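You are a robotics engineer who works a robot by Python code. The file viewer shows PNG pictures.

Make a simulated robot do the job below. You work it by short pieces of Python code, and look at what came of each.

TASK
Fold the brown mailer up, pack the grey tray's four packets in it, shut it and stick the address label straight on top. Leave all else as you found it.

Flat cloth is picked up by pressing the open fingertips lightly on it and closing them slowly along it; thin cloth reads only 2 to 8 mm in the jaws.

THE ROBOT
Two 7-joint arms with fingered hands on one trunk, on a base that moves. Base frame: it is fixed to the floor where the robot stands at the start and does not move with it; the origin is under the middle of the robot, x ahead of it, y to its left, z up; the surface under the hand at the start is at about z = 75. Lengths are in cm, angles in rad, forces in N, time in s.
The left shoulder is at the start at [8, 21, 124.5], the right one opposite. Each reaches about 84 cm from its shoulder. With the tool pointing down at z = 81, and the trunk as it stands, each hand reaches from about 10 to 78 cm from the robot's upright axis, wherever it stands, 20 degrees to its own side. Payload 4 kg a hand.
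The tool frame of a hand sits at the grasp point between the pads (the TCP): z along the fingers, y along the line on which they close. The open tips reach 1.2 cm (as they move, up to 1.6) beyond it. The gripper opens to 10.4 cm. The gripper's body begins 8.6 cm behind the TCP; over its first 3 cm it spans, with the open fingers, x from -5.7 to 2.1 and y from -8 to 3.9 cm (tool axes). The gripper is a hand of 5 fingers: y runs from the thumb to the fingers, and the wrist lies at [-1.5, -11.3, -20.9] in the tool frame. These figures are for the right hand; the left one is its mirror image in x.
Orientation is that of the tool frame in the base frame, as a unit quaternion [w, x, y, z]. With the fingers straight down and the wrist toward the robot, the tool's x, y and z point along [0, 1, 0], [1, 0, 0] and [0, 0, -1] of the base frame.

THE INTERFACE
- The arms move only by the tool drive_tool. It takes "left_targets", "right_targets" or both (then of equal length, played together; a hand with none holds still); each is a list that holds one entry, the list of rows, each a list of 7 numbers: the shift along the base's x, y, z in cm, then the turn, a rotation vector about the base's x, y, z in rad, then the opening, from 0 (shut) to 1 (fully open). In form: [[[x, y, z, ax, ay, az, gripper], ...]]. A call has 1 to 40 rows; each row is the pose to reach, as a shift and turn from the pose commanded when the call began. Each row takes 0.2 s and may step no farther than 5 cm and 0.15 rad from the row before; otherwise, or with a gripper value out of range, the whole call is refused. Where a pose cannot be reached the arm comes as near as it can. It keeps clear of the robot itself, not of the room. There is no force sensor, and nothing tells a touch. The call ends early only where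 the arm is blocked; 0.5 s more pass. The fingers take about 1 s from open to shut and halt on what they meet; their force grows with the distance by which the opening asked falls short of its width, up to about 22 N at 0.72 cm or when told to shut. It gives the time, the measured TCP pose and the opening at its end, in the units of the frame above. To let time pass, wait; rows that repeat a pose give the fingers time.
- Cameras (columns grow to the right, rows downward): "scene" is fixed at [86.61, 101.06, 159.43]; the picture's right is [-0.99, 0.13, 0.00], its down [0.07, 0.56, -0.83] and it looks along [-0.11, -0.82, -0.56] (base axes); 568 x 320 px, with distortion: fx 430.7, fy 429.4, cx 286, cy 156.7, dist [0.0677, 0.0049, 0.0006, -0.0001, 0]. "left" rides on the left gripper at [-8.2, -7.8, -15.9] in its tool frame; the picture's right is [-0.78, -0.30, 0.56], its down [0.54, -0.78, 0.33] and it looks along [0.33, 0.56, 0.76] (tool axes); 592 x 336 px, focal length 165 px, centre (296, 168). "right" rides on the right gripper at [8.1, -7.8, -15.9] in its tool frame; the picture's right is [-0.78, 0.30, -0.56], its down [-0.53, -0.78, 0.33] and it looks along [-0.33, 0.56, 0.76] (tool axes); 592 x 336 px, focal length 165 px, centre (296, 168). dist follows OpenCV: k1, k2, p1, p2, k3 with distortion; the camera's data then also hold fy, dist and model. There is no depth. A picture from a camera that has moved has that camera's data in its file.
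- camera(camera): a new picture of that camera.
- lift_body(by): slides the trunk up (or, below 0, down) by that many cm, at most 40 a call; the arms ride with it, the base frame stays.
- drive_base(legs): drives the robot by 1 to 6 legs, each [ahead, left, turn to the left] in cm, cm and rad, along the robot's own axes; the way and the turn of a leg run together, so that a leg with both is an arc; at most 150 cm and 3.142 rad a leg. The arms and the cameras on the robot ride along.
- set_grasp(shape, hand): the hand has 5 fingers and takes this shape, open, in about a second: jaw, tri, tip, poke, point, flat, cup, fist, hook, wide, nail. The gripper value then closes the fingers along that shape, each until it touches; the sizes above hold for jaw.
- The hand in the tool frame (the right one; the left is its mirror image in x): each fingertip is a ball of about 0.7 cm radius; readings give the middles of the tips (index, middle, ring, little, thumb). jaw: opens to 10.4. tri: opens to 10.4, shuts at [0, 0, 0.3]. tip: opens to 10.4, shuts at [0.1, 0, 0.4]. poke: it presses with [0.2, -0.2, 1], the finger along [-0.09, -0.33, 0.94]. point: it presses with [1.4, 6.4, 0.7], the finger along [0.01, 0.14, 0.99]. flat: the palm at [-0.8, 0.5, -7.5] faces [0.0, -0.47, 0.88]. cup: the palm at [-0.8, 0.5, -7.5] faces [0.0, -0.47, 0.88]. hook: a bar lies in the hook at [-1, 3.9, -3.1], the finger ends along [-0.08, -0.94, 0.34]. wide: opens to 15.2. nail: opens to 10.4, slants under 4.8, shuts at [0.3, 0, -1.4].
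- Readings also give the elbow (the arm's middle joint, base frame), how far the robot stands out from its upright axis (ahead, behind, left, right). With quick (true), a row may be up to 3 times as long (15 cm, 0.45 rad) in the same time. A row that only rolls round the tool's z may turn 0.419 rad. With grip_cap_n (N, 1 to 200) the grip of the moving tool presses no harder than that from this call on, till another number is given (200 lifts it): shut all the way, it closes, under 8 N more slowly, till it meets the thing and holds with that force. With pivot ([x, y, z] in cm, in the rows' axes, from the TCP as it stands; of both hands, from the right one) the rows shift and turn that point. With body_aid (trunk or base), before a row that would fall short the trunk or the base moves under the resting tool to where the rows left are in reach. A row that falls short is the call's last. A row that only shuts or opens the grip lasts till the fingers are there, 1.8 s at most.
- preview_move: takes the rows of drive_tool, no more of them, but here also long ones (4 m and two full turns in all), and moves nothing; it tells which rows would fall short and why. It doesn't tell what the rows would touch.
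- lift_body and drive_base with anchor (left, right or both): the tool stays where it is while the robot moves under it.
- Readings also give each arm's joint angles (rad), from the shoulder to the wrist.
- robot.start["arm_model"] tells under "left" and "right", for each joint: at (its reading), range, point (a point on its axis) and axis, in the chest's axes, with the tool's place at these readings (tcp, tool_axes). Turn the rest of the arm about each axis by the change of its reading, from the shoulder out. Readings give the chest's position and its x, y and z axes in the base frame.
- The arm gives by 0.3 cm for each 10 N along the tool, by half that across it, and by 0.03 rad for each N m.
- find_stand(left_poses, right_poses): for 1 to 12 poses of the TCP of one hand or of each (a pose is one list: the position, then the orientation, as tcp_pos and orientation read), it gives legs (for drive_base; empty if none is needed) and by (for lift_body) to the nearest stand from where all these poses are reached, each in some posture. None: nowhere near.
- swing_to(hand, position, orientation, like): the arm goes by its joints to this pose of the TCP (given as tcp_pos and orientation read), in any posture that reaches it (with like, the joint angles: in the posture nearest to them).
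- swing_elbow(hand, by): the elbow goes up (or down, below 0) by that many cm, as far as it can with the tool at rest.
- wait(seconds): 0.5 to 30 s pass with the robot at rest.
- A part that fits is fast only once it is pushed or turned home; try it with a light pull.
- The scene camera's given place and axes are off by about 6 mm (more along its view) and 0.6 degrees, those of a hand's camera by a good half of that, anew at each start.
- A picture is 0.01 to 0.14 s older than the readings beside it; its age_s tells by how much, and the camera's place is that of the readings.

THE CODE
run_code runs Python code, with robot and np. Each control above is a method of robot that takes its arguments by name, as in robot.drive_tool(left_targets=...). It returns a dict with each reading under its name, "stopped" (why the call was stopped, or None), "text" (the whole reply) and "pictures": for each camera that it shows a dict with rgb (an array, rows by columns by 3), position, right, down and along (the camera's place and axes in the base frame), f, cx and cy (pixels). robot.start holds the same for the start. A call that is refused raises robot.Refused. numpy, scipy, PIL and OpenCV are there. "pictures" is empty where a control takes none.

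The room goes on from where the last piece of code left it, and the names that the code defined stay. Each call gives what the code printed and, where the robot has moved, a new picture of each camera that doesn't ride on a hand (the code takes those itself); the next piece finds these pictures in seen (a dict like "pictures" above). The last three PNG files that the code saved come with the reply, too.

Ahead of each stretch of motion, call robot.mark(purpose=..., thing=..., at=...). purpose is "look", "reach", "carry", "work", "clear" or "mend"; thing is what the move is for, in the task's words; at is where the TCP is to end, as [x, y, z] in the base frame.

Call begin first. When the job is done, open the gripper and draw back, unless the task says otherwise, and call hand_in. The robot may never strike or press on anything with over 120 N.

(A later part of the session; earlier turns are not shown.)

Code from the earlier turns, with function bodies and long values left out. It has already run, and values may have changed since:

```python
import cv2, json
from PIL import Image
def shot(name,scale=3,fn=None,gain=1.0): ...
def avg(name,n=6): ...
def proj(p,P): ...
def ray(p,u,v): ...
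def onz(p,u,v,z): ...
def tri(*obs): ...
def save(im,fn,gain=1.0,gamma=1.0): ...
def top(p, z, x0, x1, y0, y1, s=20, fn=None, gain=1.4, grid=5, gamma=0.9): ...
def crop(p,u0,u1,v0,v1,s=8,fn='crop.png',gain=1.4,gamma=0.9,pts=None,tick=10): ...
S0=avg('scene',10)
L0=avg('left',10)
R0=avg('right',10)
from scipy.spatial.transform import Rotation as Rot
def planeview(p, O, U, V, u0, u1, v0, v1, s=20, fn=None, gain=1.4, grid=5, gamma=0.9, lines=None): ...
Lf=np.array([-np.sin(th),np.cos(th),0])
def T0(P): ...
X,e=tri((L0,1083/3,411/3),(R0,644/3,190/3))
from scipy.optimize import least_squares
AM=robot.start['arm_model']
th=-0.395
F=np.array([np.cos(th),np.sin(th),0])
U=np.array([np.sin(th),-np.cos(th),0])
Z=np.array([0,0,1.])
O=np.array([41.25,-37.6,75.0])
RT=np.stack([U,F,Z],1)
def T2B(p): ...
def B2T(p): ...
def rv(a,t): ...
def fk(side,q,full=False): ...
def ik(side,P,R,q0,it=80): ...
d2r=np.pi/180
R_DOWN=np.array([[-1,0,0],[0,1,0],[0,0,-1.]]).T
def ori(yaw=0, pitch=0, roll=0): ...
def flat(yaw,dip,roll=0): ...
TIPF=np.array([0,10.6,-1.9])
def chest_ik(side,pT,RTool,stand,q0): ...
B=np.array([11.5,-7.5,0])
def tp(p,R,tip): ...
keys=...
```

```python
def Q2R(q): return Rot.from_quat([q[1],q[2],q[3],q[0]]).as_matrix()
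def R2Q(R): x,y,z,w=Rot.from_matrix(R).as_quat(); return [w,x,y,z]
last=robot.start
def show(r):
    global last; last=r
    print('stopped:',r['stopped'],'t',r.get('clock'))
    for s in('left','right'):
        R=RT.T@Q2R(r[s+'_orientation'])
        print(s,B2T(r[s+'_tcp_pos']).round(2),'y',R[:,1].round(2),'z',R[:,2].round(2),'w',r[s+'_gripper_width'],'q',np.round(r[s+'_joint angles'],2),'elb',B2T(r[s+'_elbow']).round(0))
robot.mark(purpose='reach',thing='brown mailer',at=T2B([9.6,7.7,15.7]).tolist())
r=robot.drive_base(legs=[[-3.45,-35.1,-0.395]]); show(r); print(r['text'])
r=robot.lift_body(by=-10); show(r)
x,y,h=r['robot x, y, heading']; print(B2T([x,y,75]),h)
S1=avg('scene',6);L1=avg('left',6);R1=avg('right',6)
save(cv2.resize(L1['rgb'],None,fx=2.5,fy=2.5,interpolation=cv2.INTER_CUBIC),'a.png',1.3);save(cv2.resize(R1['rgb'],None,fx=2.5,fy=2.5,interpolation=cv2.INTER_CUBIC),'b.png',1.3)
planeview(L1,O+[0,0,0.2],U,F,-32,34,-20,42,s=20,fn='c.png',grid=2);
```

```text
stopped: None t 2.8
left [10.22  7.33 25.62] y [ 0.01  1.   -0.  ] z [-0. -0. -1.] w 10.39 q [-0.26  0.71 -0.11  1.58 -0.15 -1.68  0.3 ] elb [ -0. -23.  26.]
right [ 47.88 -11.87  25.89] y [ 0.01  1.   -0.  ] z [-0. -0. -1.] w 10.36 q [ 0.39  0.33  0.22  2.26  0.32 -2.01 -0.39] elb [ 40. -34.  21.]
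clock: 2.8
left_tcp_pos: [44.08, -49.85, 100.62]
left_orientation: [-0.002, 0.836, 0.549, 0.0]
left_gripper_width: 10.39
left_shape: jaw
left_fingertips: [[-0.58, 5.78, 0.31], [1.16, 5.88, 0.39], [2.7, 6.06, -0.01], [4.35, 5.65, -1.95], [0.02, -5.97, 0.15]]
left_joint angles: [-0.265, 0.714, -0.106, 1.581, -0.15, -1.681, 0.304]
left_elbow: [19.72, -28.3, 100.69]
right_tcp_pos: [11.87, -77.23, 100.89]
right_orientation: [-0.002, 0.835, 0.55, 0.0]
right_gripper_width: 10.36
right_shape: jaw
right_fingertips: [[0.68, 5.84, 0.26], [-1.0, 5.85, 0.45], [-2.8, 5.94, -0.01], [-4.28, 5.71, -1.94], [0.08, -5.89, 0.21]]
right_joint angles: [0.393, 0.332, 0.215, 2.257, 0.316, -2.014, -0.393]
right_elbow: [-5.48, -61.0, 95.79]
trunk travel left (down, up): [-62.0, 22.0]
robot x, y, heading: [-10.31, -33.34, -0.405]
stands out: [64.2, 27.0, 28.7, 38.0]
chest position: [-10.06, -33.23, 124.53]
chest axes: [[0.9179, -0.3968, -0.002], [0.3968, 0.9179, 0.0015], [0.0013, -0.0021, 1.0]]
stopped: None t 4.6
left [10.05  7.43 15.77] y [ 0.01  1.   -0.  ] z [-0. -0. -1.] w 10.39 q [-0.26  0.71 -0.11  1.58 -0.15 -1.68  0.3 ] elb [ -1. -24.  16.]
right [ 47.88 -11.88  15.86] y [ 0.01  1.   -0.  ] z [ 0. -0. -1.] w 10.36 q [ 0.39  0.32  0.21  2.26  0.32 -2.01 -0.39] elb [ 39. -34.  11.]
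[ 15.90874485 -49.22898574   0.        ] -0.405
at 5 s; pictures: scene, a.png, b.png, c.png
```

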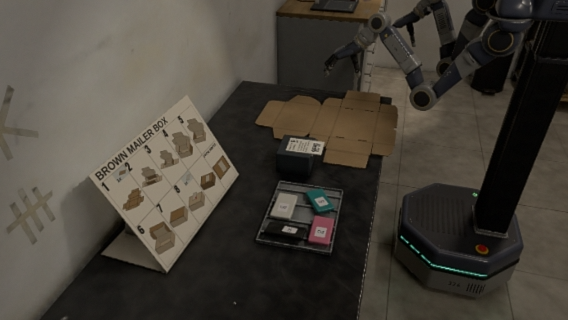

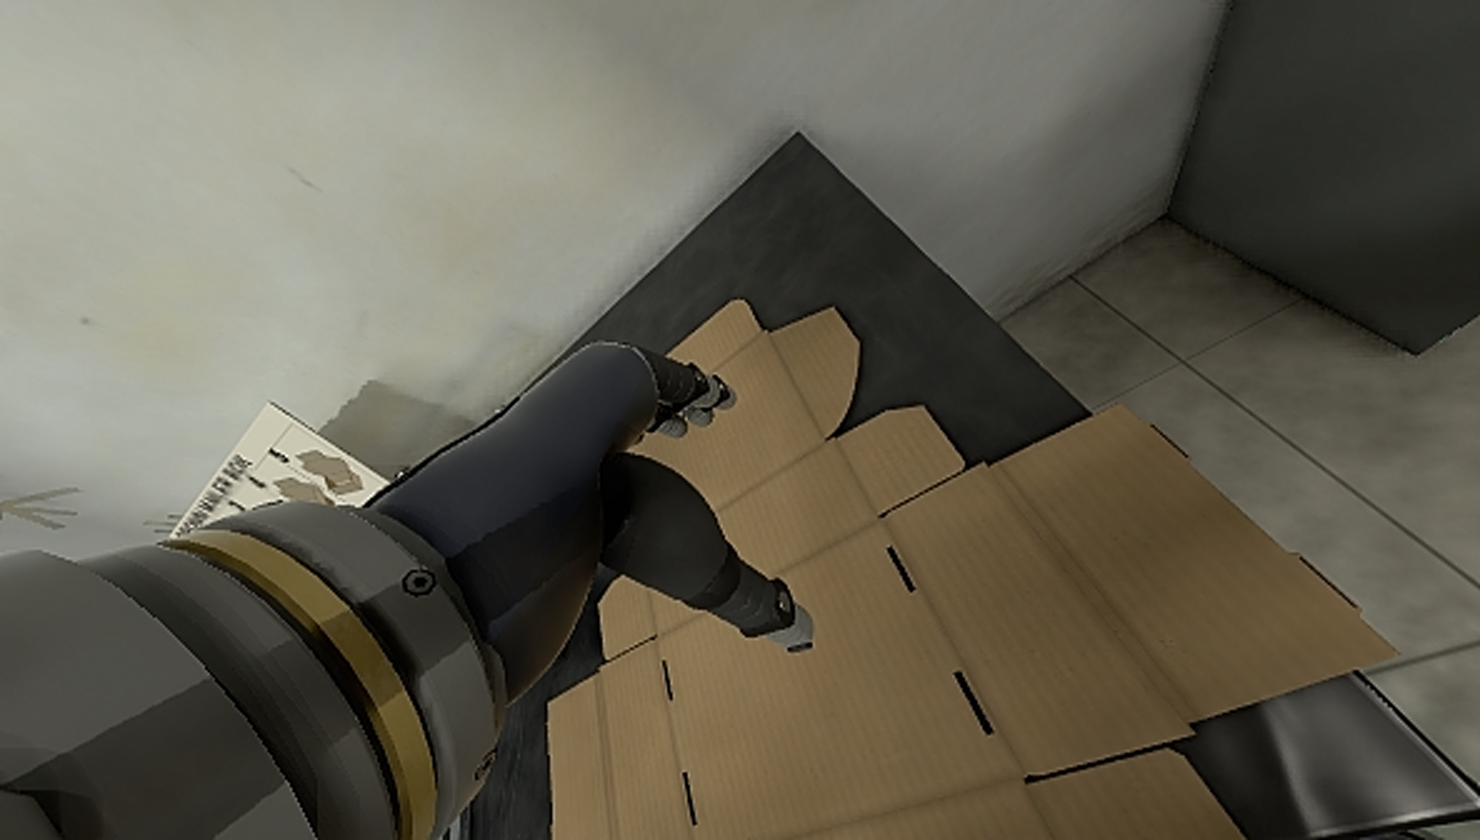

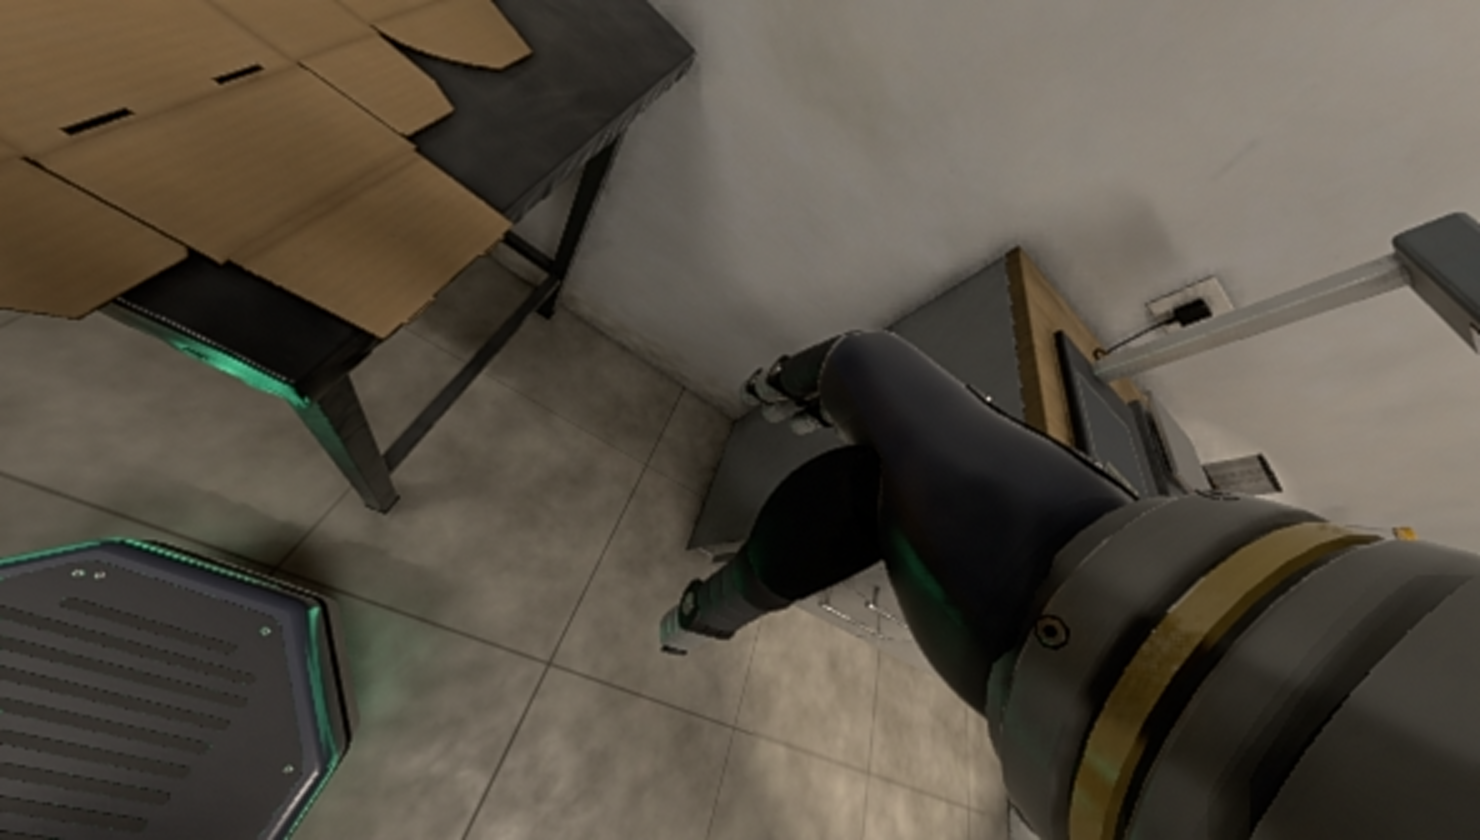

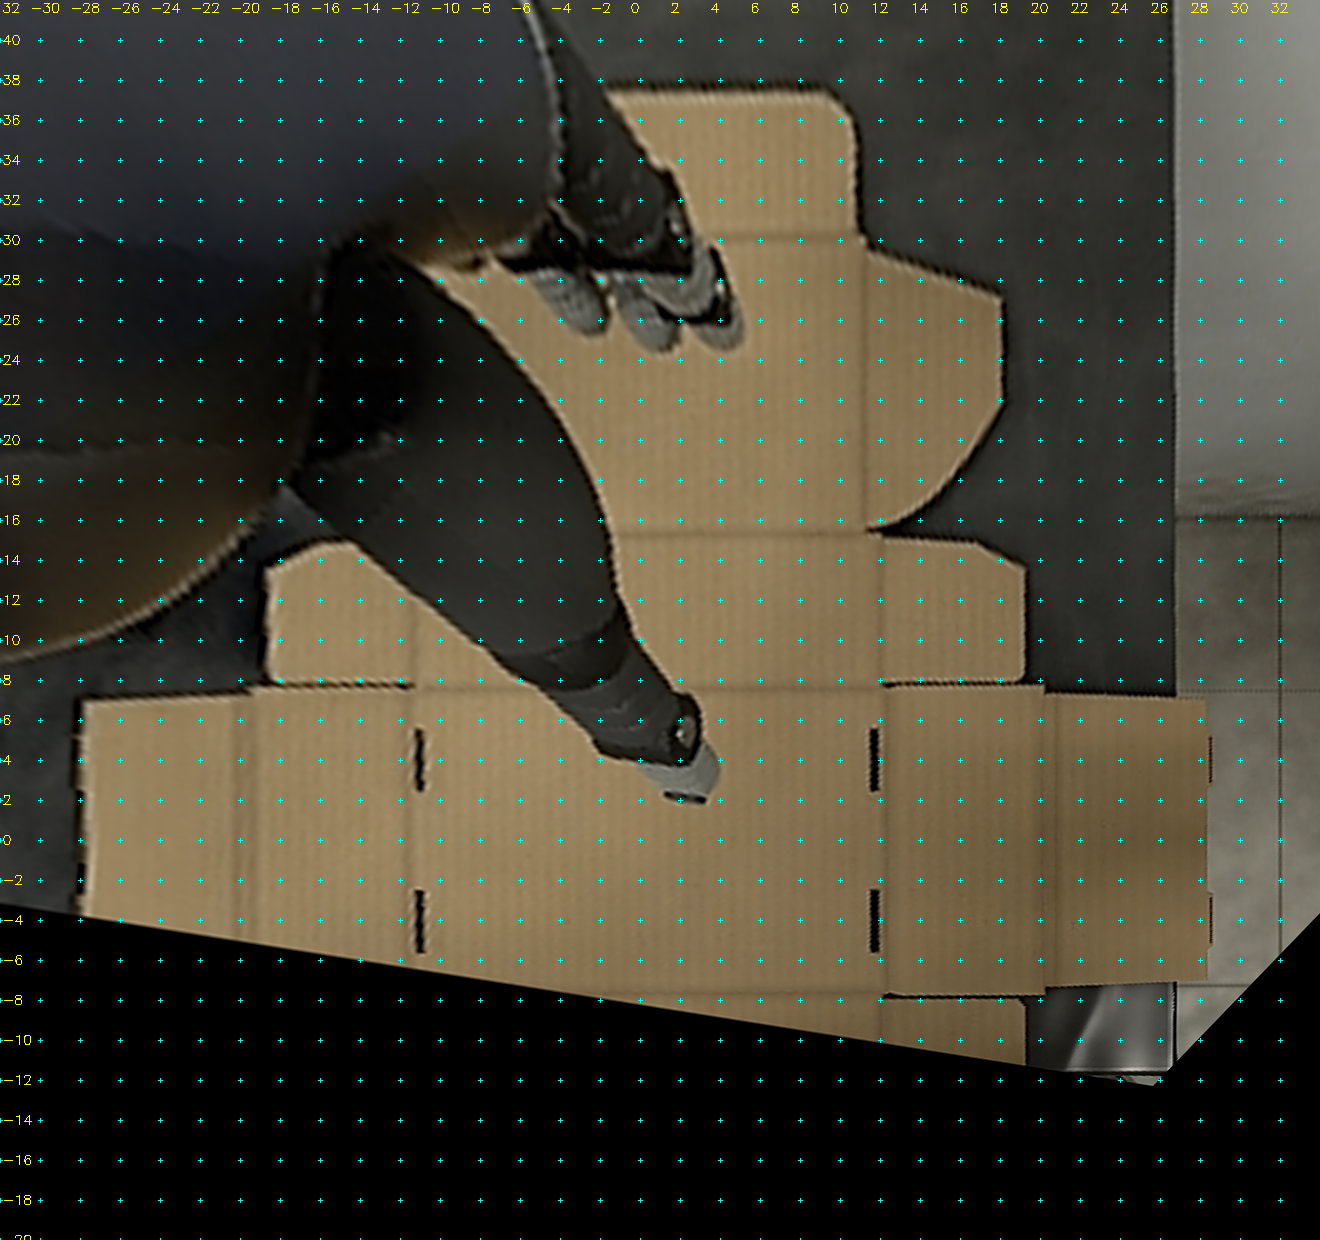

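```python
from scipy.ndimage import map_coordinates, gaussian_filter
dims0=dict(a=11.95,b=7.7,sw=20.2,iw=28.2,bw=7.8,bi0=7.45,bi1=7.05,fe=15.5,ear=19.15,df=18.0,tk=37.6,tw=10.7,lid=30.1,sl=11.4)
def outline(D):
    segs=[]
    for s in(1,-1):
        segs+=[((s*D['iw'],-2.2),(s*D['iw'],2.2),(s,0)),((s*21.5,D['bi0']-.04),(s*27.5,D['bi1']+.04),(0,1)),((s*21.5,-D['bi0']+.04),(s*27.5,-D['bi1']-.04),(0,-1)),
        ((s*D['ear'],9),(s*D['ear'],13),(s,0)),((s*D['ear'],-9),(s*D['ear'],-13),(s,0)),((s*D['df'],22.5),(s*D['df'],26.5),(s,0)),((s*D['tw'],31.5),(s*D['tw'],35),(s,0)),
        ((s*2,-D['fe']),(s*11,-D['fe']),(0,-1)),((0,D['tk']),(s*8.5,D['tk']),(0,1))]
    P=[];N=[]
    for a,b,n in segs:
        for t in np.linspace(0,1,7): P.append(np.array(a)*(1-t)+np.array(b)*t);N.append(n)
    return np.array(P),np.array(N,float)
def adj(p,c):
    A=np.stack([p['right'],p['down'],p['along']],1); q=dict(p)
    A2=A@Rot.from_rotvec(np.array(c[3:])*d2r).as_matrix()
    q['position']=np.array(p['position'])+A@np.array(c[:3]); q['right'],q['down'],q['along']=A2.T; return q
def brown(p):
    im=p['rgb'].astype(float); return gaussian_filter((im[...,0]-im[...,2]),0.4)
views=[('L',L0),('R',R0),('L',L1),('R',R1),('S',S1)]
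dk=list(dims0); x0=np.r_[np.zeros(18),0,0,0,0.2,[dims0[k] for k in dk]]
def unpack(x): return {'L':x[:6],'R':x[6:12],'S':x[12:18]},x[18:22],dict(zip(dk,x[22:]))
def bl(P2,ps): 
    c,s=np.cos(ps[2]*d2r),np.sin(ps[2]*d2r);P2=np.asarray(P2,float)
    return T2B(np.stack([c*P2[...,0]-s*P2[...,1]+ps[0],s*P2[...,0]+c*P2[...,1]+ps[1],np.full(P2.shape[:-1],ps[3])],-1))
x=x0.copy()
# coarse scene start from slots
x[15]=-0.0
def measure(x,rng):
    C,ps,D=unpack(x);obs=[];P,N=outline(D)
    for vi,(k,p) in enumerate(views):
        q=adj(p,C[k]);Bn=brown(p);H,W=Bn.shape;G=p['rgb'].mean(2)
        uv=proj(q,bl(P,ps));tn=proj(q,bl(P+0.1*N[:,::-1]*[1,-1],ps))-uv;nn=proj(q,bl(P+0.1*N,ps))-uv
        for i in range(len(P)):
            if not(6<uv[i,0]<W-6 and 6<uv[i,1]<H-6):continue
            n=np.array([-tn[i,1],tn[i,0]]);n/=np.linalg.norm(n);n*=np.sign(n@nn[i])
            t=np.arange(-rng-1.5,rng+1.51,0.1);pp=uv[i]+t[:,None]*n
            pr=map_coordinates(Bn,[pp[:,1]-.5,pp[:,0]-.5],order=1)
            hi,lo=pr[:8].mean(),pr[-8:].mean()
            if hi<30 or lo>0.5*hi:continue
            j=np.argmax(pr<(hi+lo)/2);obs.append((vi,0,i,pp[j],n))
        for si,(su,sv) in enumerate([(1,1),(1,-1),(-1,1),(-1,-1)]):
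            c=proj(q,bl([su*D['sl'],sv*4.05],ps))
            if not(8<c[0]<W-8 and 8<c[1]<H-8):continue
            gu,gv=np.meshgrid(np.linspace(-1.3,1.3,27)*(2 if k=='S' else 1),np.linspace(-2.4,2.4,49))
            g2=np.stack([su*D['sl']+gu,sv*4.05+gv],-1);pp=proj(q,bl(g2,ps));g=map_coordinates(G,[pp[...,1]-.5,pp[...,0]-.5],order=1);bb=map_coordinates(Bn,[pp[...,1]-.5,pp[...,0]-.5],order=1)
            if np.percentile(bb[:,[0,-1]],3)<22:continue
            w=np.clip(np.median(g)*0.85-g,0,None)
            if w.sum()<50:continue
            c=proj(q,bl((g2*w[...,None]).sum((0,1))/w.sum(),ps));obs.append((vi,1,(su,sv),c,None))
    return obs
def res(x,obs):
    C,ps,D=unpack(x);P,N=outline(D);qs=[adj(p,C[k]) for k,p in views];uvs=[proj(q,bl(P,ps)) for q in qs];r=[]
    for vi,ty,i,c,n in obs:
        if ty==0:r.append((uvs[vi][i]-c)@n/0.6)
        else:r+=list((proj(qs[vi],bl([i[0]*D['sl'],i[1]*4.05],ps))-c)/0.25)
    sg=np.r_[[.25]*3,[.3]*3,[.25]*3,[.3]*3,.5,.5,1,[.6]*3,2,2,2,1,[.4]*len(dk)]
    return np.r_[r,(x-x0)/sg]
for rng in (5,4,2.5,2):
    obs=measure(x,rng);x=least_squares(res,x,args=(obs,),loss='soft_l1').x
    print(len(obs),np.sqrt(np.mean(res(x,obs)**2)))
CAL,ps,D=unpack(x);print({k:v.round(2) for k,v in CAL.items()},ps.round(2),{k:round(v,2) for k,v in D.items()})
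print([sum(o[0]==i for o in obs) for i in range(5)])
planeview(adj(S1,CAL['S']),O+[0,0,ps[3]],U,F,-32,34,-20,42,s=20,fn='a.png',grid=2,gain=1.7);
planeview(adj(R1,CAL['R']),O+[0,0,ps[3]],U,F,0,34,-20,32,s=25,fn='b.png',grid=2,gain=1.7);
```

```text
356 0.5645344474889947
365 0.9482268528445362
369 0.9974362079722259
369 0.9752231378648717
{'L': array([-0.24,  0.12, -0.02,  0.24, -0.09,  0.23]), 'R': array([ 0.12, -0.09,  0.42,  0.09, -0.19,  0.28]), 'S': array([-0.13, -0.08,  0.01, -0.61,  0.11,  0.26])} [-0.16  0.13 -0.16  0.11] {'a': np.float64(11.95), 'b': np.float64(7.7), 'sw': np.float64(20.2), 'iw': np.float64(28.28), 'bw': np.float64(7.8), 'bi0': np.float64(7.44), 'bi1': np.float64(7.11), 'fe': np.float64(15.43), 'ear': np.float64(19.09), 'df': np.float64(17.97), 'tk': np.float64(37.81), 'tw': np.float64(10.63), 'lid': np.float64(30.1), 'sl': np.float64(11.47)}
[47, 103, 78, 44, 97]
at 5 s; pictures: a.png, b.png
```

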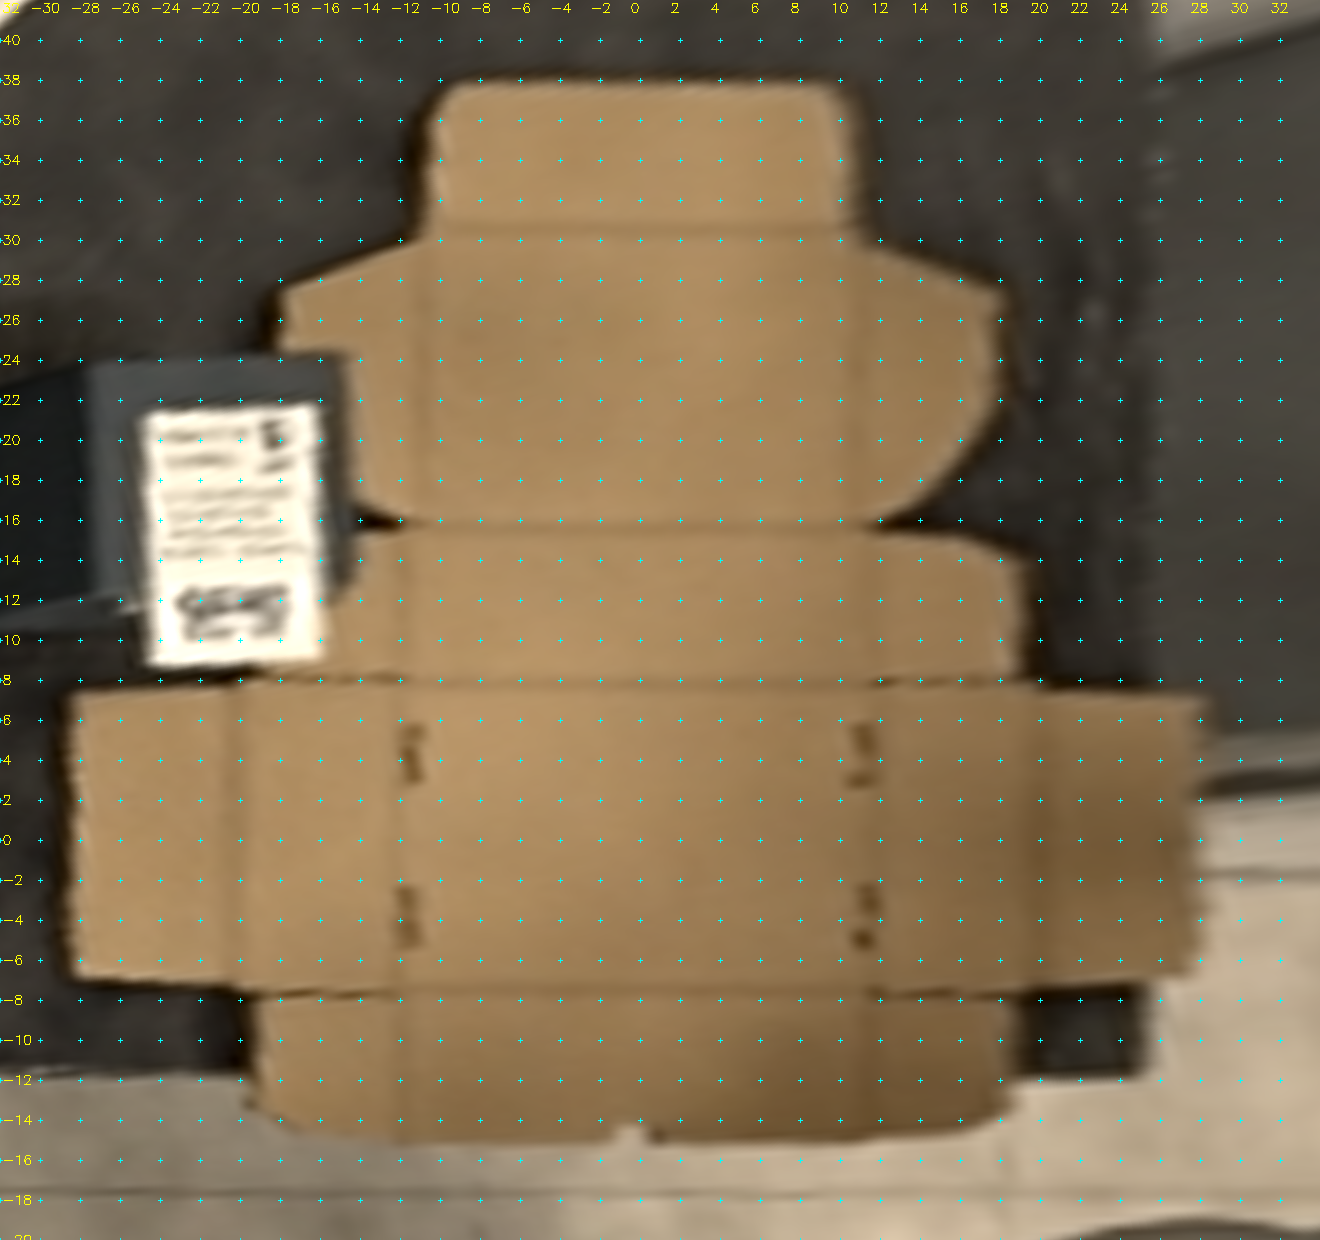

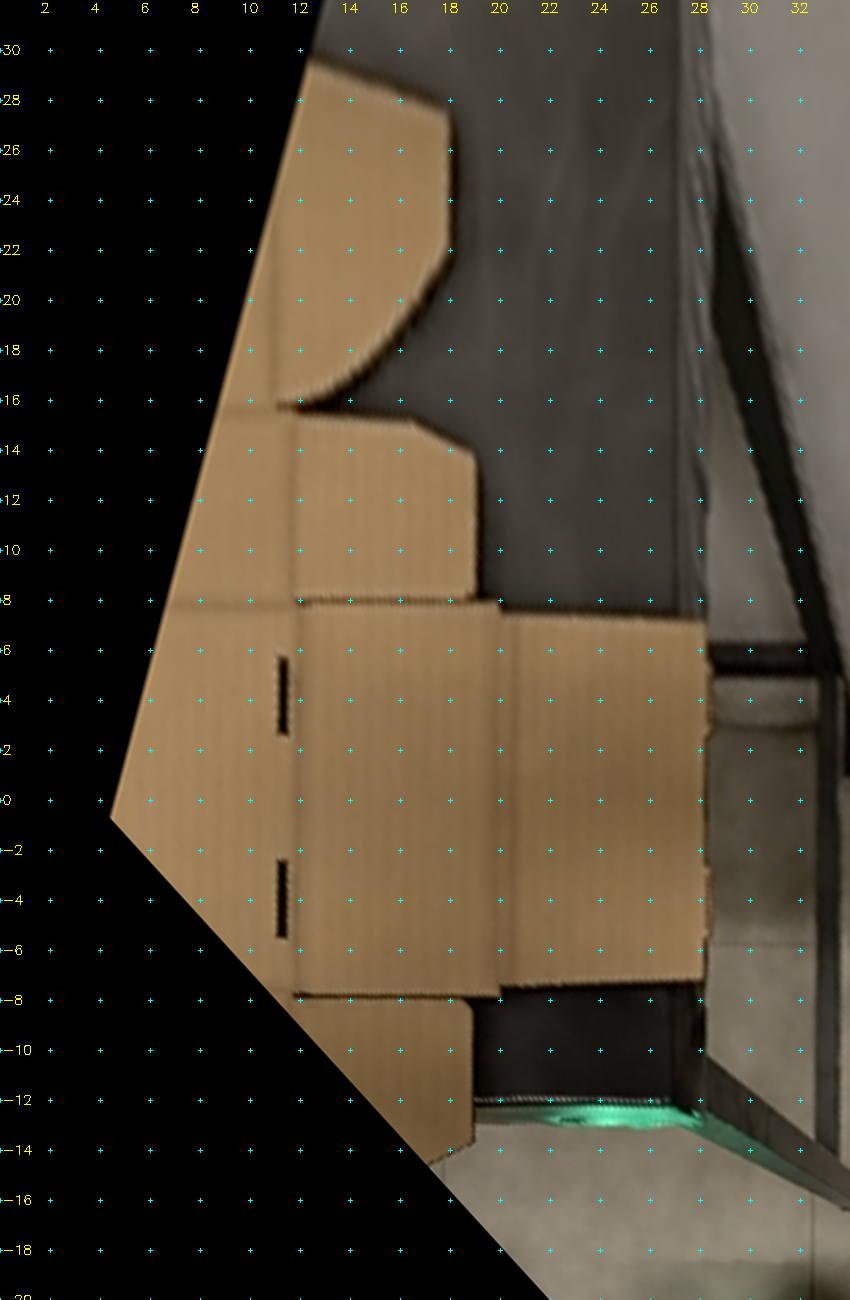

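```python
def look(name,n=4):
    return adj(avg(name,n),CAL[name[0].upper()])
def full(p,fn,s=2.5,gain=1.35): save(cv2.resize(p['rgb'].astype(np.float32),None,fx=s,fy=s,interpolation=cv2.INTER_CUBIC),fn,gain,0.9)
robot.mark(purpose='reach',thing='brown mailer',at=r['right_tcp_pos'])
r=robot.set_grasp(shape='flat',hand='right'); show(r); print(r['right_fingertips'])
R2=look('right');S2=look('scene');full(R2,'a.png')
P=np.array(r['right_tcp_pos']);print(proj(S2,P))
crop(S2,340,440,0,90,s=10,fn='b.png',gain=2);
```

```text
stopped: None t 5.5
left [10.    7.4  15.72] y [ 0.01  1.   -0.  ] z [-0. -0. -1.] w 10.39 q [-0.26  0.71 -0.11  1.58 -0.15 -1.68  0.3 ] elb [ -1. -24.  16.]
right [ 47.87 -11.85  15.81] y [ 0.01  1.   -0.  ] z [-0. -0. -1.] w 0.0 q [ 0.39  0.32  0.21  2.26  0.32 -2.01 -0.39] elb [ 39. -34.  11.]
[[1.1, 9.43, -2.12], [-1.15, 10.25, -1.46], [-3.22, 9.52, -2.13], [-5.32, 7.1, -3.0], [4.87, 5.24, -4.55]]
[400.48798981  43.13391099]
at 5 s; pictures: scene, a.png, b.png
```

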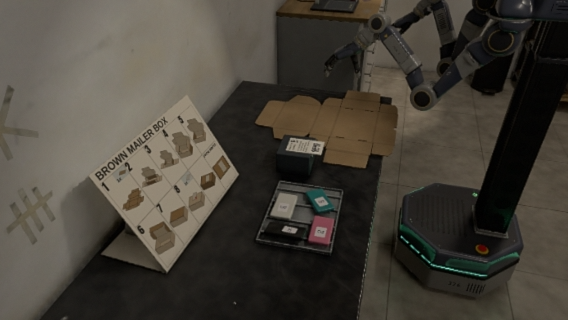

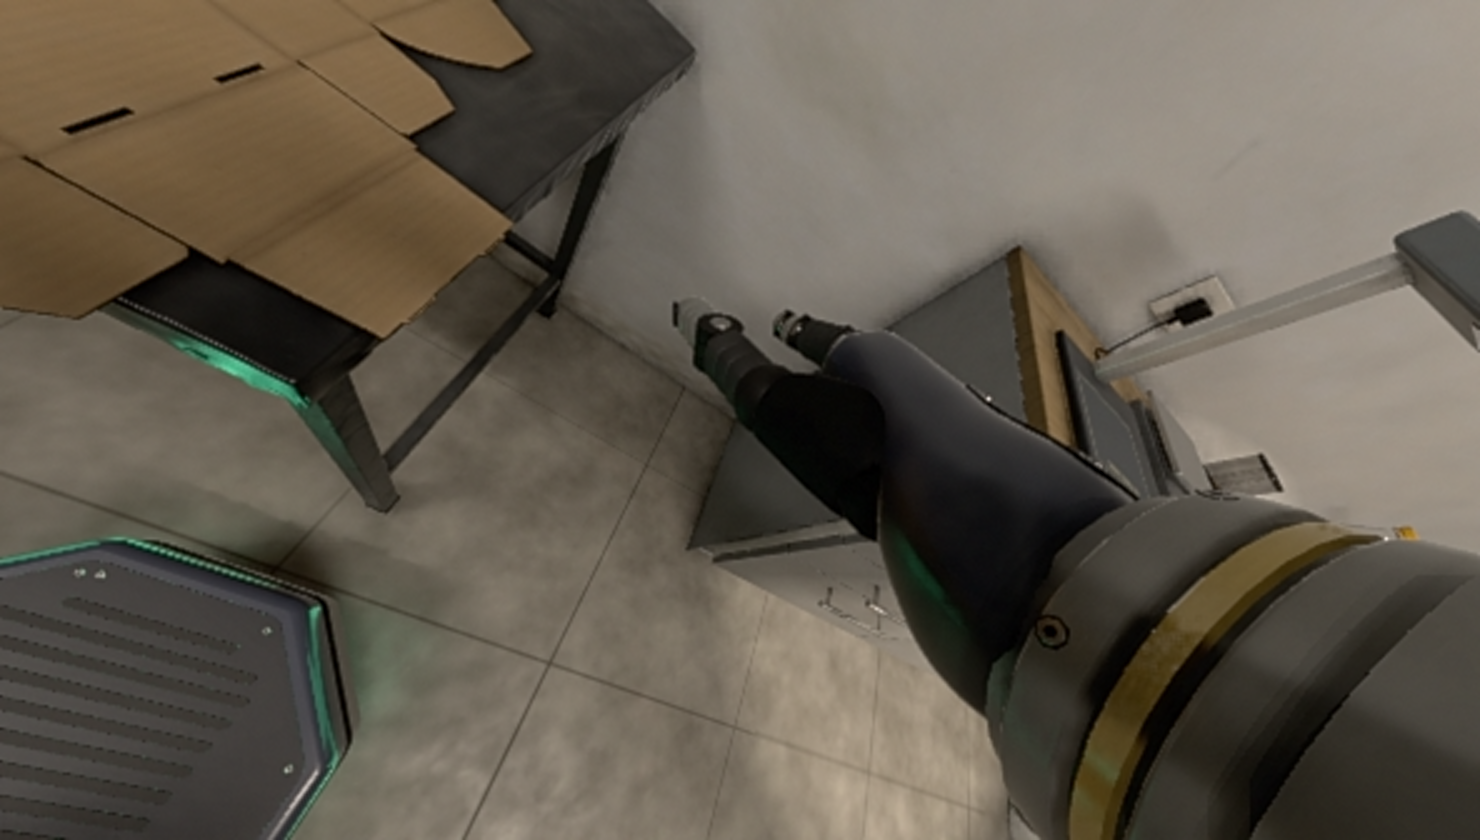

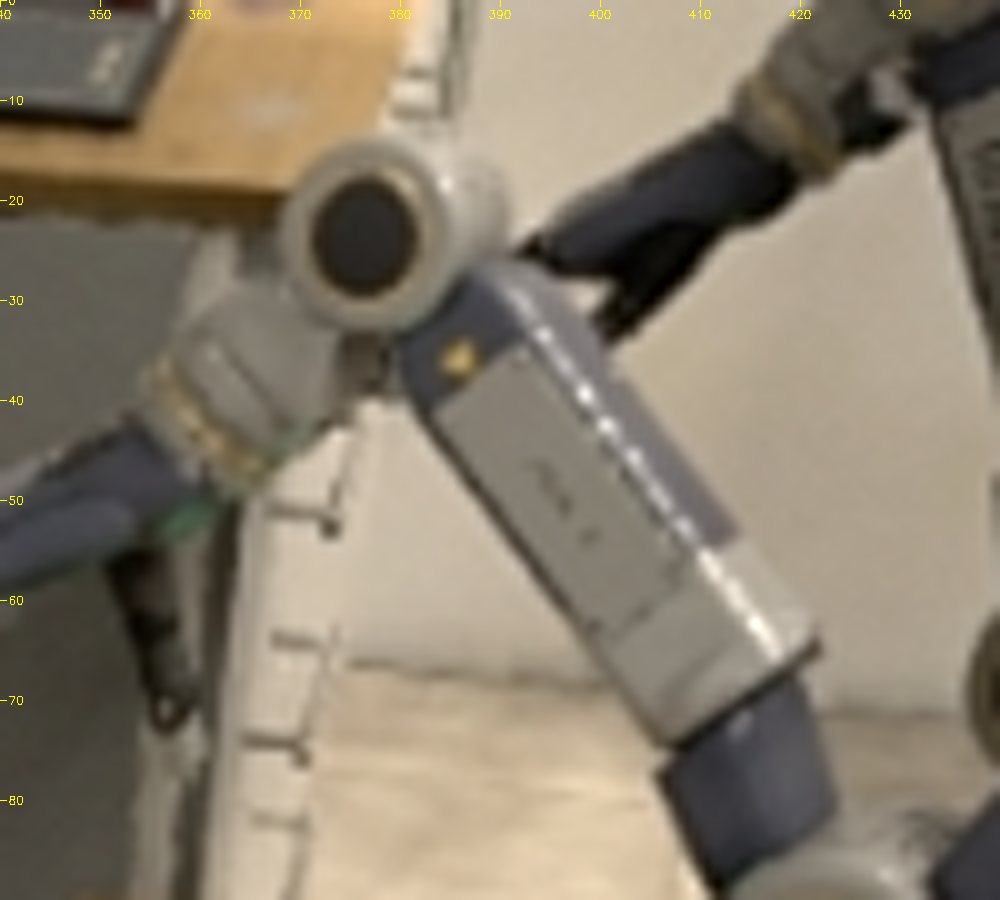

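```python
from scipy.interpolate import PchipInterpolator
from scipy.spatial.transform import Slerp
CMD={}
def meas(s,r=None):
    r=r or last; return B2T(r[s+'_tcp_pos']),RT.T@Q2R(r[s+'_orientation'])
def sync(s,g=None):
    p,R=meas(s); CMD[s]=[p,R,CMD[s][2] if g is None else g]
sync('left',1.0);sync('right',1.0)
def ang(R1,R2): return np.linalg.norm(Rot.from_matrix(R2@R1.T).as_rotvec())
def path(s,wps,tip=(0,0,0),start=None,smooth=True):
    # wps: (tip position in table frame, R or None, grip or None, cm per row[, rows])
    tip=np.array(tip,float); p,R,g=start or CMD[s]
    Ps=[p+R@tip];Rs=[R];Gs=[g];ts=[0]
    for w in wps:
        P=np.array(w[0],float);R2=Rs[-1] if w[1] is None else w[1];g2=Gs[-1] if w[2] is None else w[2]
        dt=np.linalg.norm((P-R2@tip)-(Ps[-1]-Rs[-1]@tip))
        n=max(np.linalg.norm(P-Ps[-1])/w[3],dt/3.6,ang(Rs[-1],R2)/0.135,0.3 if len(w)<5 else w[4])
        ts.append(ts[-1]+n);Ps.append(P);Rs.append(R2);Gs.append(g2)
    N=int(np.ceil(ts[-1]-1e-6));t=np.minimum(np.arange(1,N+1)*ts[-1]/N,ts[-1])
    Ps=np.array(Ps)
    PP=PchipInterpolator(ts,Ps)(t) if smooth and len(ts)>2 else np.stack([np.interp(t,ts,Ps[:,i]) for i in range(3)],1)
    RR=Slerp(ts,Rot.from_matrix(np.array(Rs)))(t).as_matrix();GG=np.interp(t,ts,Gs)
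    return [[PP[i]-RR[i]@tip,RR[i],float(GG[i])] for i in range(N)]
def rows(s,seq,c=None):
    p0,R0_,_=c or CMD[s]
    return [[*map(float,RT@(p-p0)),*map(float,RT@Rot.from_matrix(R@R0_.T).as_rotvec()),float(np.clip(g,0,1))] for p,R,g in seq]
def pad(seq,n,s,front=False):
    return ([list(CMD[s])]*(n-len(seq))+seq) if front else seq+[seq[-1]]*(n-len(seq))
def preview(left=None,right=None):
    for s,q in(('left',left),('right',right)):
        if q:
            qq=q if len(q)<=40 else [q[int(i)] for i in np.linspace(0,len(q)-1,40)]
            print(s,len(q),robot.preview_move(**{s+'_targets':[rows(s,qq)]})['text'][:600])
def go(left=None,right=None,quiet=False,**kw):
    sq={s:q for s,q in(('left',left),('right',right)) if q}; n=max(len(q) for q in sq.values())
    sq={s:pad(q,n,s) for s,q in sq.items()}
    for i in range(0,n,40):
        r=robot.drive_tool(**{s+'_targets':[rows(s,q[i:i+40])] for s,q in sq.items()},**kw)
        for s,q in sq.items(): CMD[s]=list(q[i:i+40][-1])
        if r['stopped']: print('STOPPED',r['text'][:700]);break
    global last; last=r
    if not quiet:
        show(r)
        for s in('left','right'):
            p,R=meas(s);print(s,'err',(p-CMD[s][0]).round(2),round(ang(R,CMD[s][1]),3),'tips',r[s+'_fingertips'])
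    return r
def mark(purpose,thing,seq): robot.mark(purpose=purpose,thing=thing,at=[float(v) for v in T2B(seq[-1][0]).round(1)])
TIPF=np.array([-1.15,10.25,-1.46])
B=np.array([11.85,-7.55,0])
lp=path('left',[((-3.5,1.4,4),ori(-80),1,3),((-4.15,1.1,0.85),None,1,0.8)])
rp=path('right',[(B+(5,-22,2),flat(40,18),1,3.5)],tip=TIPF)
preview(lp,rp); print([ (p+R@TIPF).round(0) for p,R,g in rp])
```

```text
left 15 every row is in reach
left fingertips at the last pose, as now bent (base frame): [[41.9, -39.7, 75.6], [43.6, -40.1, 75.5], [45.2, -40.6, 75.9], [46.7, -40.6, 77.8], [45.1, -28.4, 75.7]]
right 13 right hand would fall short: row 5, 6, 7, 8, 9, 10, 11, 12, 13 (row 5: the arm would meet the robot's body; short by 3.1 cm and 0.052 rad; another posture of the arm reaches the last pose; with body_aid the robot looks for a place from which the rows are in reach)
right fingertips at the last pose, as now bent (base frame): [[5.9, -39.8, 77.7], [7.4, -41.7, 77.1], [7.2, -43.9, 77.6], [5.4, -46.7, 78.1], [0.4, -37.6, 79.2]]
[array([47., -4., 16.]), array([44., -6., 15.]), array([42., -8., 14.]), array([ 39., -10.,  13.]), array([ 37., -12.,  11.]), array([ 34., -15.,  10.]), array([ 32., -17.,   9.]), array([ 29., -19.,   8.]), array([ 27., -21.,   7.]), array([ 24., -23.,   6.]), array([ 22., -25.,   4.]), array([ 19., -27.,   3.]), array([ 17., -30.,   2.])]
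at 5 s; pictures: scene
```

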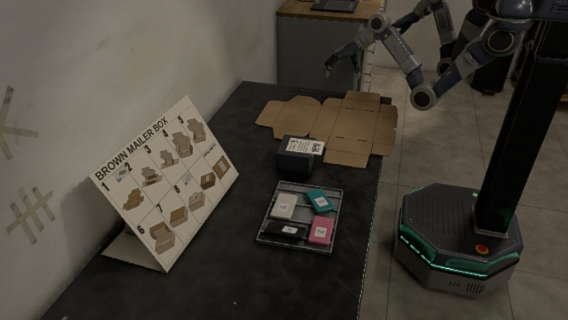

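```python
Aa=np.array([0,.88,.47]);Aa/=np.linalg.norm(Aa);Nn=np.array([0,-Aa[2],Aa[1]]);Xx=np.array([1.,0,0])
def xan(x,a,n): return x*Xx+a*Aa+n*Nn
def chain(pts,rs,step=0.6):
    out=[]
    for (a,b,ra,rb) in zip(pts[:-1],pts[1:],rs[:-1],rs[1:]):
        a=np.array(a,float);b=np.array(b,float)
        for t in np.linspace(0,1,int(np.linalg.norm(b-a)/step)+2): out.append([*(a+(b-a)*t),ra+(rb-ra)*t])
    return out
MCP=[xan(.9,-.6,-7.7),xan(-1.05,0,-7.7),xan(-2.9,-.6,-7.7),xan(-4.7,-1.5,-7.5)]
def handmodel(shape,tips,side):
    tips=np.array(tips,float).copy()
    if side=='left': tips[:,0]*=-1
    S=[];lab=[]
    def add(l,c): S.extend(c);lab.extend([l]*len(c))
    for i,nm in enumerate(['index','middle','ring','little']):
        m=MCP[i];t=tips[i];L=[8.2,8.6,8.2,6.7][i];d=np.linalg.norm(t-m);e=(t-m)/d
        out=np.cross(Xx,e);out/=np.linalg.norm(out);out*=-1 if out@np.array([0,e[2],-e[1]])<0 else 1
        h=np.sqrt(max((L/2)**2-(d/2)**2,0.04))*0.9
        add(nm,chain([m,m+e*d*0.47+out*h,m+e*d*0.78+out*h*0.62,t],[.95,.85,.75,.7]))
    tb=xan(1.3,-6.5,-6.6);add('thumb',chain([tb,tb+(tips[4]-tb)*.45+[0.5,0,0],tips[4]],[1.6,1.1,.7]))
    for x in(.8,-1.7,-4.3): add('palm',chain([xan(x,-1.5 if x>-3 else -2.3,-8.2),xan(x*.7-.5,-10,-8.2)],[1.5,1.8],1.2))
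    add('wrist',chain([[-1.5,-5.9,-14.2],[-1.5,-11.3,-20.9]],[3.9,4.6],2));add('cam',[[8.1,-8.3,-16.6,2.6]])
    S=np.array(S)
    if side=='left':S[:,0]*=-1
    return S,np.array(lab)
FLAT=np.array([[1.1,9.43,-2.12],[-1.15,10.25,-1.46],[-3.22,9.52,-2.13],[-5.32,7.1,-3.0],[4.87,5.24,-4.55]])
JO=np.array([[0.6,5.9,0.3],[-1.1,5.9,0.4],[-2.8,6,0],[-4.3,5.7,-1.9],[0,-6,0.2]]);JS=np.array([[0.6,0.7,0.4],[-1.1,0.7,0.4],[-2.7,0.8,0],[-4.2,1,-1.2],[0,-0.8,0.3]])
def HM(shape,side,g=1):
    t=FLAT.copy() if shape=='flat' else JS+(JO-JS)*g
    if side=='left':t[:,0]*=-1
    return handmodel(shape,t,side)
A0=dict(front=0,back=0,lid=0,tuck=0,eFR=0,eFL=0,eBR=0,eBL=0,dR=0,dL=0,sR=0,sL=0,tR=0,tL=0,iR=0,iL=0)
def panels(pose,A):
    # pose (u,v,deg,z); returns name -> (R,t,poly2d) from the flat blank's coordinates
    def hinge(par,pt,ax,a):
        R,t=par;Rh=rv(ax,a*d2r);pt=np.array([*pt,0.]);return R@Rh,t+R@(pt-Rh@pt)
    base=(rv(Z,pose[2]*d2r),np.array([pose[0],pose[1],pose[3]]));o={}
    def rect(u0,u1,v0,v1):return [(u0,v0),(u1,v0),(u1,v1),(u0,v1)]
    o['base']=(*base,rect(-12.1,12.1,-7.7,7.7))
    fr=hinge(base,(0,-7.7),[-1,0,0],A['front']);o['front']=(*fr,rect(-11.8,11.8,-15.43,-7.7))
    bk=hinge(base,(0,7.7),[1,0,0],A['back']);o['back']=(*bk,rect(-11.8,11.8,7.7,15.45))
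    ld=hinge(bk,(0,15.45),[1,0,0],A['lid']);o['lid']=(*ld,rect(-11.05,11.05,15.45,30.3))
    o['tuck']=(*hinge(ld,(0,30.3),[1,0,0],A['tuck']),[(-10.8,30.3),(10.8,30.3),(10.6,36.5),(9.3,37.8),(-9.3,37.8),(-10.6,36.5)])
    for s,c in((1,'R'),(-1,'L')):
        m=lambda P:[(s*u,v) for u,v in P]
        o['eF'+c]=(*hinge(fr,(s*11.8,0),[0,-s,0],A['eF'+c]),m([(11.8,-8),(19.1,-8),(19.1,-13.7),(16.6,-14.9),(11.8,-15.2)]))
        o['eB'+c]=(*hinge(bk,(s*11.8,0),[0,-s,0],A['eB'+c]),m([(11.8,8),(19.1,8),(19.1,13.7),(16.6,14.9),(11.8,15.2)]))
        o['d'+c]=(*hinge(ld,(s*11.05,0),[0,-s,0],A['d'+c]),m([(11.05,15.6),(13,16.1),(15.3,17.8),(18,21.8),(18,27.2),(11.05,29.8)]))
        sw=hinge(base,(s*12.1,0),[0,-s,0],A['s'+c]);o['s'+c]=(*sw,m(rect(12.1,20.1,-7.75,7.75)))
        tp_=hinge(sw,(s*20.1,0),[0,-s,0],A['t'+c]);o['t'+c]=(*tp_,m(rect(20.1,20.72,-7.45,7.45)))
        o['i'+c]=(*hinge(tp_,(s*20.72,0),[0,-s,0],A['i'+c]),m([(20.72,-7.45),(28.28,-7.1),(28.28,7.1),(20.72,7.45)]))
    return o
def pdist(C,pan):
    R,t,poly=pan;q=(C-t)@R;poly=np.array(poly,float);a=poly;b=np.roll(poly,-1,0);e=b-a
    w=q[:,None,:2]-a;tt=np.clip((w*e).sum(-1)/(e*e).sum(-1),0,1);de=np.linalg.norm(w-tt[...,None]*e,axis=-1).min(1)
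    cr=e[:,0]*w[...,1]-e[:,1]*w[...,0];ins=(cr>=0).all(1)|(cr<=0).all(1)
    return np.hypot(np.where(ins,0,de),q[:,2]),q
def boxdist(C,lo,hi): return np.linalg.norm(np.maximum(0,np.maximum(np.array(lo)-C,C-np.array(hi))),axis=1)
def clear(hm,p,R,pans,lim=1.0,skip=()):
    S,lab=hm;C=p+S[:,:3]@R.T;out=[]
    ds={k:pdist(C,v)[0]-0.12 for k,v in pans.items() if k not in skip}
    ds['table']=boxdist(C,(-150,-12.1,-3.5),(26.7,56,-0.1));ds['disp']=boxdist(C,(-37.5,7,0),(-24.8,21.5,8))
    for k,d in ds.items():
        d=d-S[:,3];i=d.argmin()
        if d[i]<lim: out.append('%s-%s %.1f'%(k,lab[i],d[i]))
    return out
def overlay(p,pose,A,u0,u1,v0,v1,s,fn,gain=1.4,names=None,hands=()):
    im=crop(p,u0,u1,v0,v1,s=s,fn=None,gain=gain,tick=20 if s<7 else 10)
    for k,(R,t,poly) in panels(pose,A).items():
        if names and k not in names: continue
        poly=np.array(poly,float);nx=np.roll(poly,-1,0)
        for a,b in zip(poly,nx):
            P=np.c_[np.linspace(a,b,max(2,int(np.linalg.norm(b-a)*2))),np.zeros(max(2,int(np.linalg.norm(b-a)*2)))]@R.T+t
            for q in proj(p,T2B(P)):
                if abs(q).max()<3000: cv2.circle(im,(int((q[0]-u0)*s),int((q[1]-v0)*s)),1,(0,255,0),-1)
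    Image.fromarray(im).save(fn)
def pv(s,seq):
    qq=seq if len(seq)<=40 else [seq[int(i)] for i in np.linspace(0,len(seq)-1,40)]
    return robot.preview_move(**{s+'_targets':[rows(s,qq)]})['text'].split('\n')[0][:260]
for yaw,dip in[(45,10),(55,10),(65,10),(75,10),(60,0),(60,20)]:
    rp=path('right',[((34,-12,8),flat(yaw*0.8,24),1,3.5),((22,-24,2),flat(yaw,dip),1,3.5),(B+(5,-17,-2),flat(yaw,dip),1,3.5),(B+(4,-13,-1.5),None,1,2),(B+(3,-12,4),None,1,2),(B+(3,-5,6),None,1,2)],tip=TIPF)
    print(yaw,dip,len(rp),pv('right',rp))
```

```text
45 10 22 right hand would fall short: row 19 (row 19: the arm would meet the robot's body; short by 1.3 cm and 0.0 rad; another posture of the arm reaches the last pose; with body_aid the robot looks for a place from which the rows are in reach)
55 10 22 every row is in reach
65 10 23 right hand would fall short: row 11, 12, 13, 14, 15, 16, 17, 18, 19, 20, 21, 22, 23 (row 11: the arm would meet the robot's body; short by 3.3 cm and 0.052 rad; another posture of the arm reaches the last pose; with body_aid the robot looks for a place from wh
75 10 24 right hand would fall short: row 14, 15, 16 (row 14: joint 1, 3 at its end (1 is at the shoulder); short by 2.4 cm and 0.017 rad; another posture of the arm reaches the last pose; with body_aid the robot looks for a place from which the rows are in reach)
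60 0 22 every row is in reach
60 20 22 every row is in reach
at 5 s; pictures: scene
```

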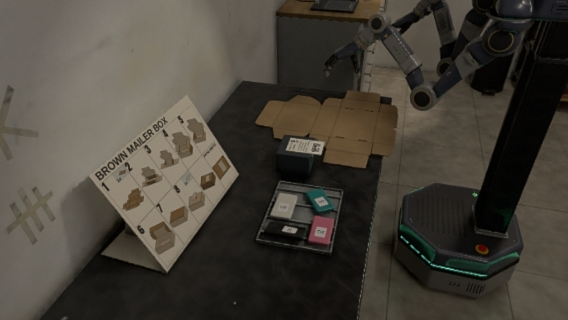

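```python
def touch(hm,R,ref,pan,pt,side=-1,gap=0.0,extra=()):
    # place the hand so that its point ref is over pt of the panel, and its nearest part just touches that face
    Rp,t,poly=pan;n=Rp[:,2]*side;S,lab=hm
    P=Rp@np.array([*pt,0.])+t
    lo,hi=0.3,12
    def dmin(d):
        C=P+n*d-R@ref+S[:,:3]@R.T;best=9
        for pn in(pan,*extra):
            dd,q=pdist(C,pn);ins=np.abs(dd-np.abs(q[:,2]))<1e-6
            dd=np.where(ins,q[:,2]*side,dd)-S[:,3]-0.12;best=min(best,dd.min())
        return best
    for k in range(25):
        m=(lo+hi)/2
        if dmin(m)<gap:lo=m
        else:hi=m
    return P+n*hi-R@ref
hmF=HM('flat','right');pose=[-0.16,0.13,-0.16,0.0]
Rf=flat(58,10);wp=[]
for a,r_ in[(0,6.2),(20,6.2),(45,5.8),(70,5.6),(90,5.6),(112,5.6)]:
    pn=panels(pose,{**A0,'front':a});p=touch(hmF,Rf,FLAT[2],pn['front'],(3,-7.7-r_));wp.append(p)
    print(a,(p+Rf@FLAT[2]).round(1),clear(hmF,p,Rf,pn),clear(HM('jaw','left'),*lp[-1][:2],pn,1.5,skip=('base',)))
below=wp[0]+[0,-0.3,-0.9]
rp=path('right',[(np.array([32,-14,8])-flat(45,24)@TIPF,flat(45,24),1,3.5),(below+[3,-5,2.0],Rf,1,3.5),(below+[1,-3,0],Rf,1,2),(below,Rf,1,1.5)])
pn=panels(pose,A0)
for p,R,g in rp: print((p+R@TIPF).round(1),clear(hmF,p,R,pn))
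rp2=path('right',[(p,Rf,1,1.0) for p in wp],start=rp[-1])
print(len(rp),len(rp2),pv('right',rp+rp2))
```

```text
0 [  2.8 -13.8  -3.1] ['front-little 0.0', 'table-little 0.6'] ['sL-thumb 1.5', 'table-middle -0.1']
20 [  2.8 -14.2  -0. ] ['front-little 0.0', 'table-little 1.0'] ['sL-thumb 1.5', 'table-middle -0.1']
45 [  2.8 -12.7   3.1] ['front-little 0.0'] ['sL-thumb 1.5', 'table-middle -0.1']
70 [  2.8 -10.7   4.8] ['front-little 0.0'] ['sL-thumb 1.5', 'table-middle -0.1']
90 [ 2.8 -8.8  5.6] ['front-little 0.0'] ['sL-thumb 1.5', 'table-middle -0.1']
112 [ 2.8 -6.6  5.6] ['front-little 0.0'] ['sL-thumb 1.5', 'table-middle -0.1']
[46.7 -3.7 15.6] []
[44.1 -5.8 14.1] []
[41.3 -8.  12.6] []
[ 38.4 -10.1  11.1] []
[ 35.4 -12.    9.6] []
[ 32.3 -13.8   8.2] []
[ 29.8 -14.9   6.9] []
[ 26.7 -15.8   5.6] []
[ 23.2 -16.7   4.4] []
[ 19.4 -17.5   3.1] []
[ 15.6 -18.3   1.9] []
[ 12.  -19.    0.8] []
[  8.7 -19.5  -0.3] []
[  6.  -20.   -1.4] []
[  4.  -20.3  -2.4] []
[  2.7 -19.5  -3.8] []
[  1.8 -18.1  -4.4] []
[  1.2 -16.8  -4.4] []
[  0.9 -15.4  -4.4] ['front-little 0.9', 'table-little 0.9']
19 15 every row is in reach
at 5 s; pictures: scene
```

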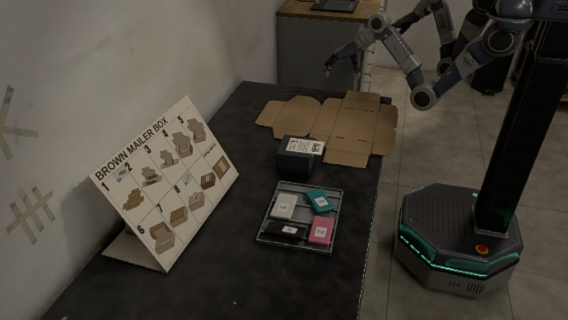

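```python
below=wp[0]+[0,-0.6,-0.7]
rp=path('right',[(np.array([32,-14,8])-flat(45,24)@TIPF,flat(45,24),1,3.5),(below+[3,-5,1.6],Rf,1,3.5),(below+[1,-3,0],Rf,1,2),(below,Rf,1,1.5)])
mark('reach','brown mailer',rp)
r=go(lp,rp)
L=look('left');Rr=look('right');S=look('scene')
full(L,'a.png');full(Rr,'b.png');overlay(S,pose,A0,240,440,20,180,7,'c.png',1.8)
```

```text
stopped: None t 9.9
left [-4.1   1.18  1.25] y [0.98 0.18 0.02] z [ 0.02  0.01 -1.  ] w 10.37 q [ 0.29  0.55 -0.03  1.26  0.71 -1.79 -1.48] elb [ -9. -28.  13.]
right [  8.08 -21.65  -8.87] y [-0.81  0.5   0.31] z [-0.26  0.17 -0.95] w 0.0 q [ 0.44 -0.58 -0.67  1.7   0.65 -0.73 -1.37] elb [ 30. -58.  15.]
left err [0.05 0.08 0.4 ] 0.024 tips [[-0.58, 5.78, 0.31], [1.12, 5.97, 0.37], [2.7, 6.06, -0.01], [4.35, 5.65, -1.95], [-0.04, -6.05, 0.18]]
right err [-0.13 -0.09 -0.08] 0.005 tips [[1.07, 9.44, -2.08], [-0.98, 10.59, -1.84], [-3.27, 9.68, -2.43], [-5.54, 7.63, -3.55], [4.02, 5.68, -4.65]]
at 10 s; pictures: scene, a.png, b.png, c.png
```

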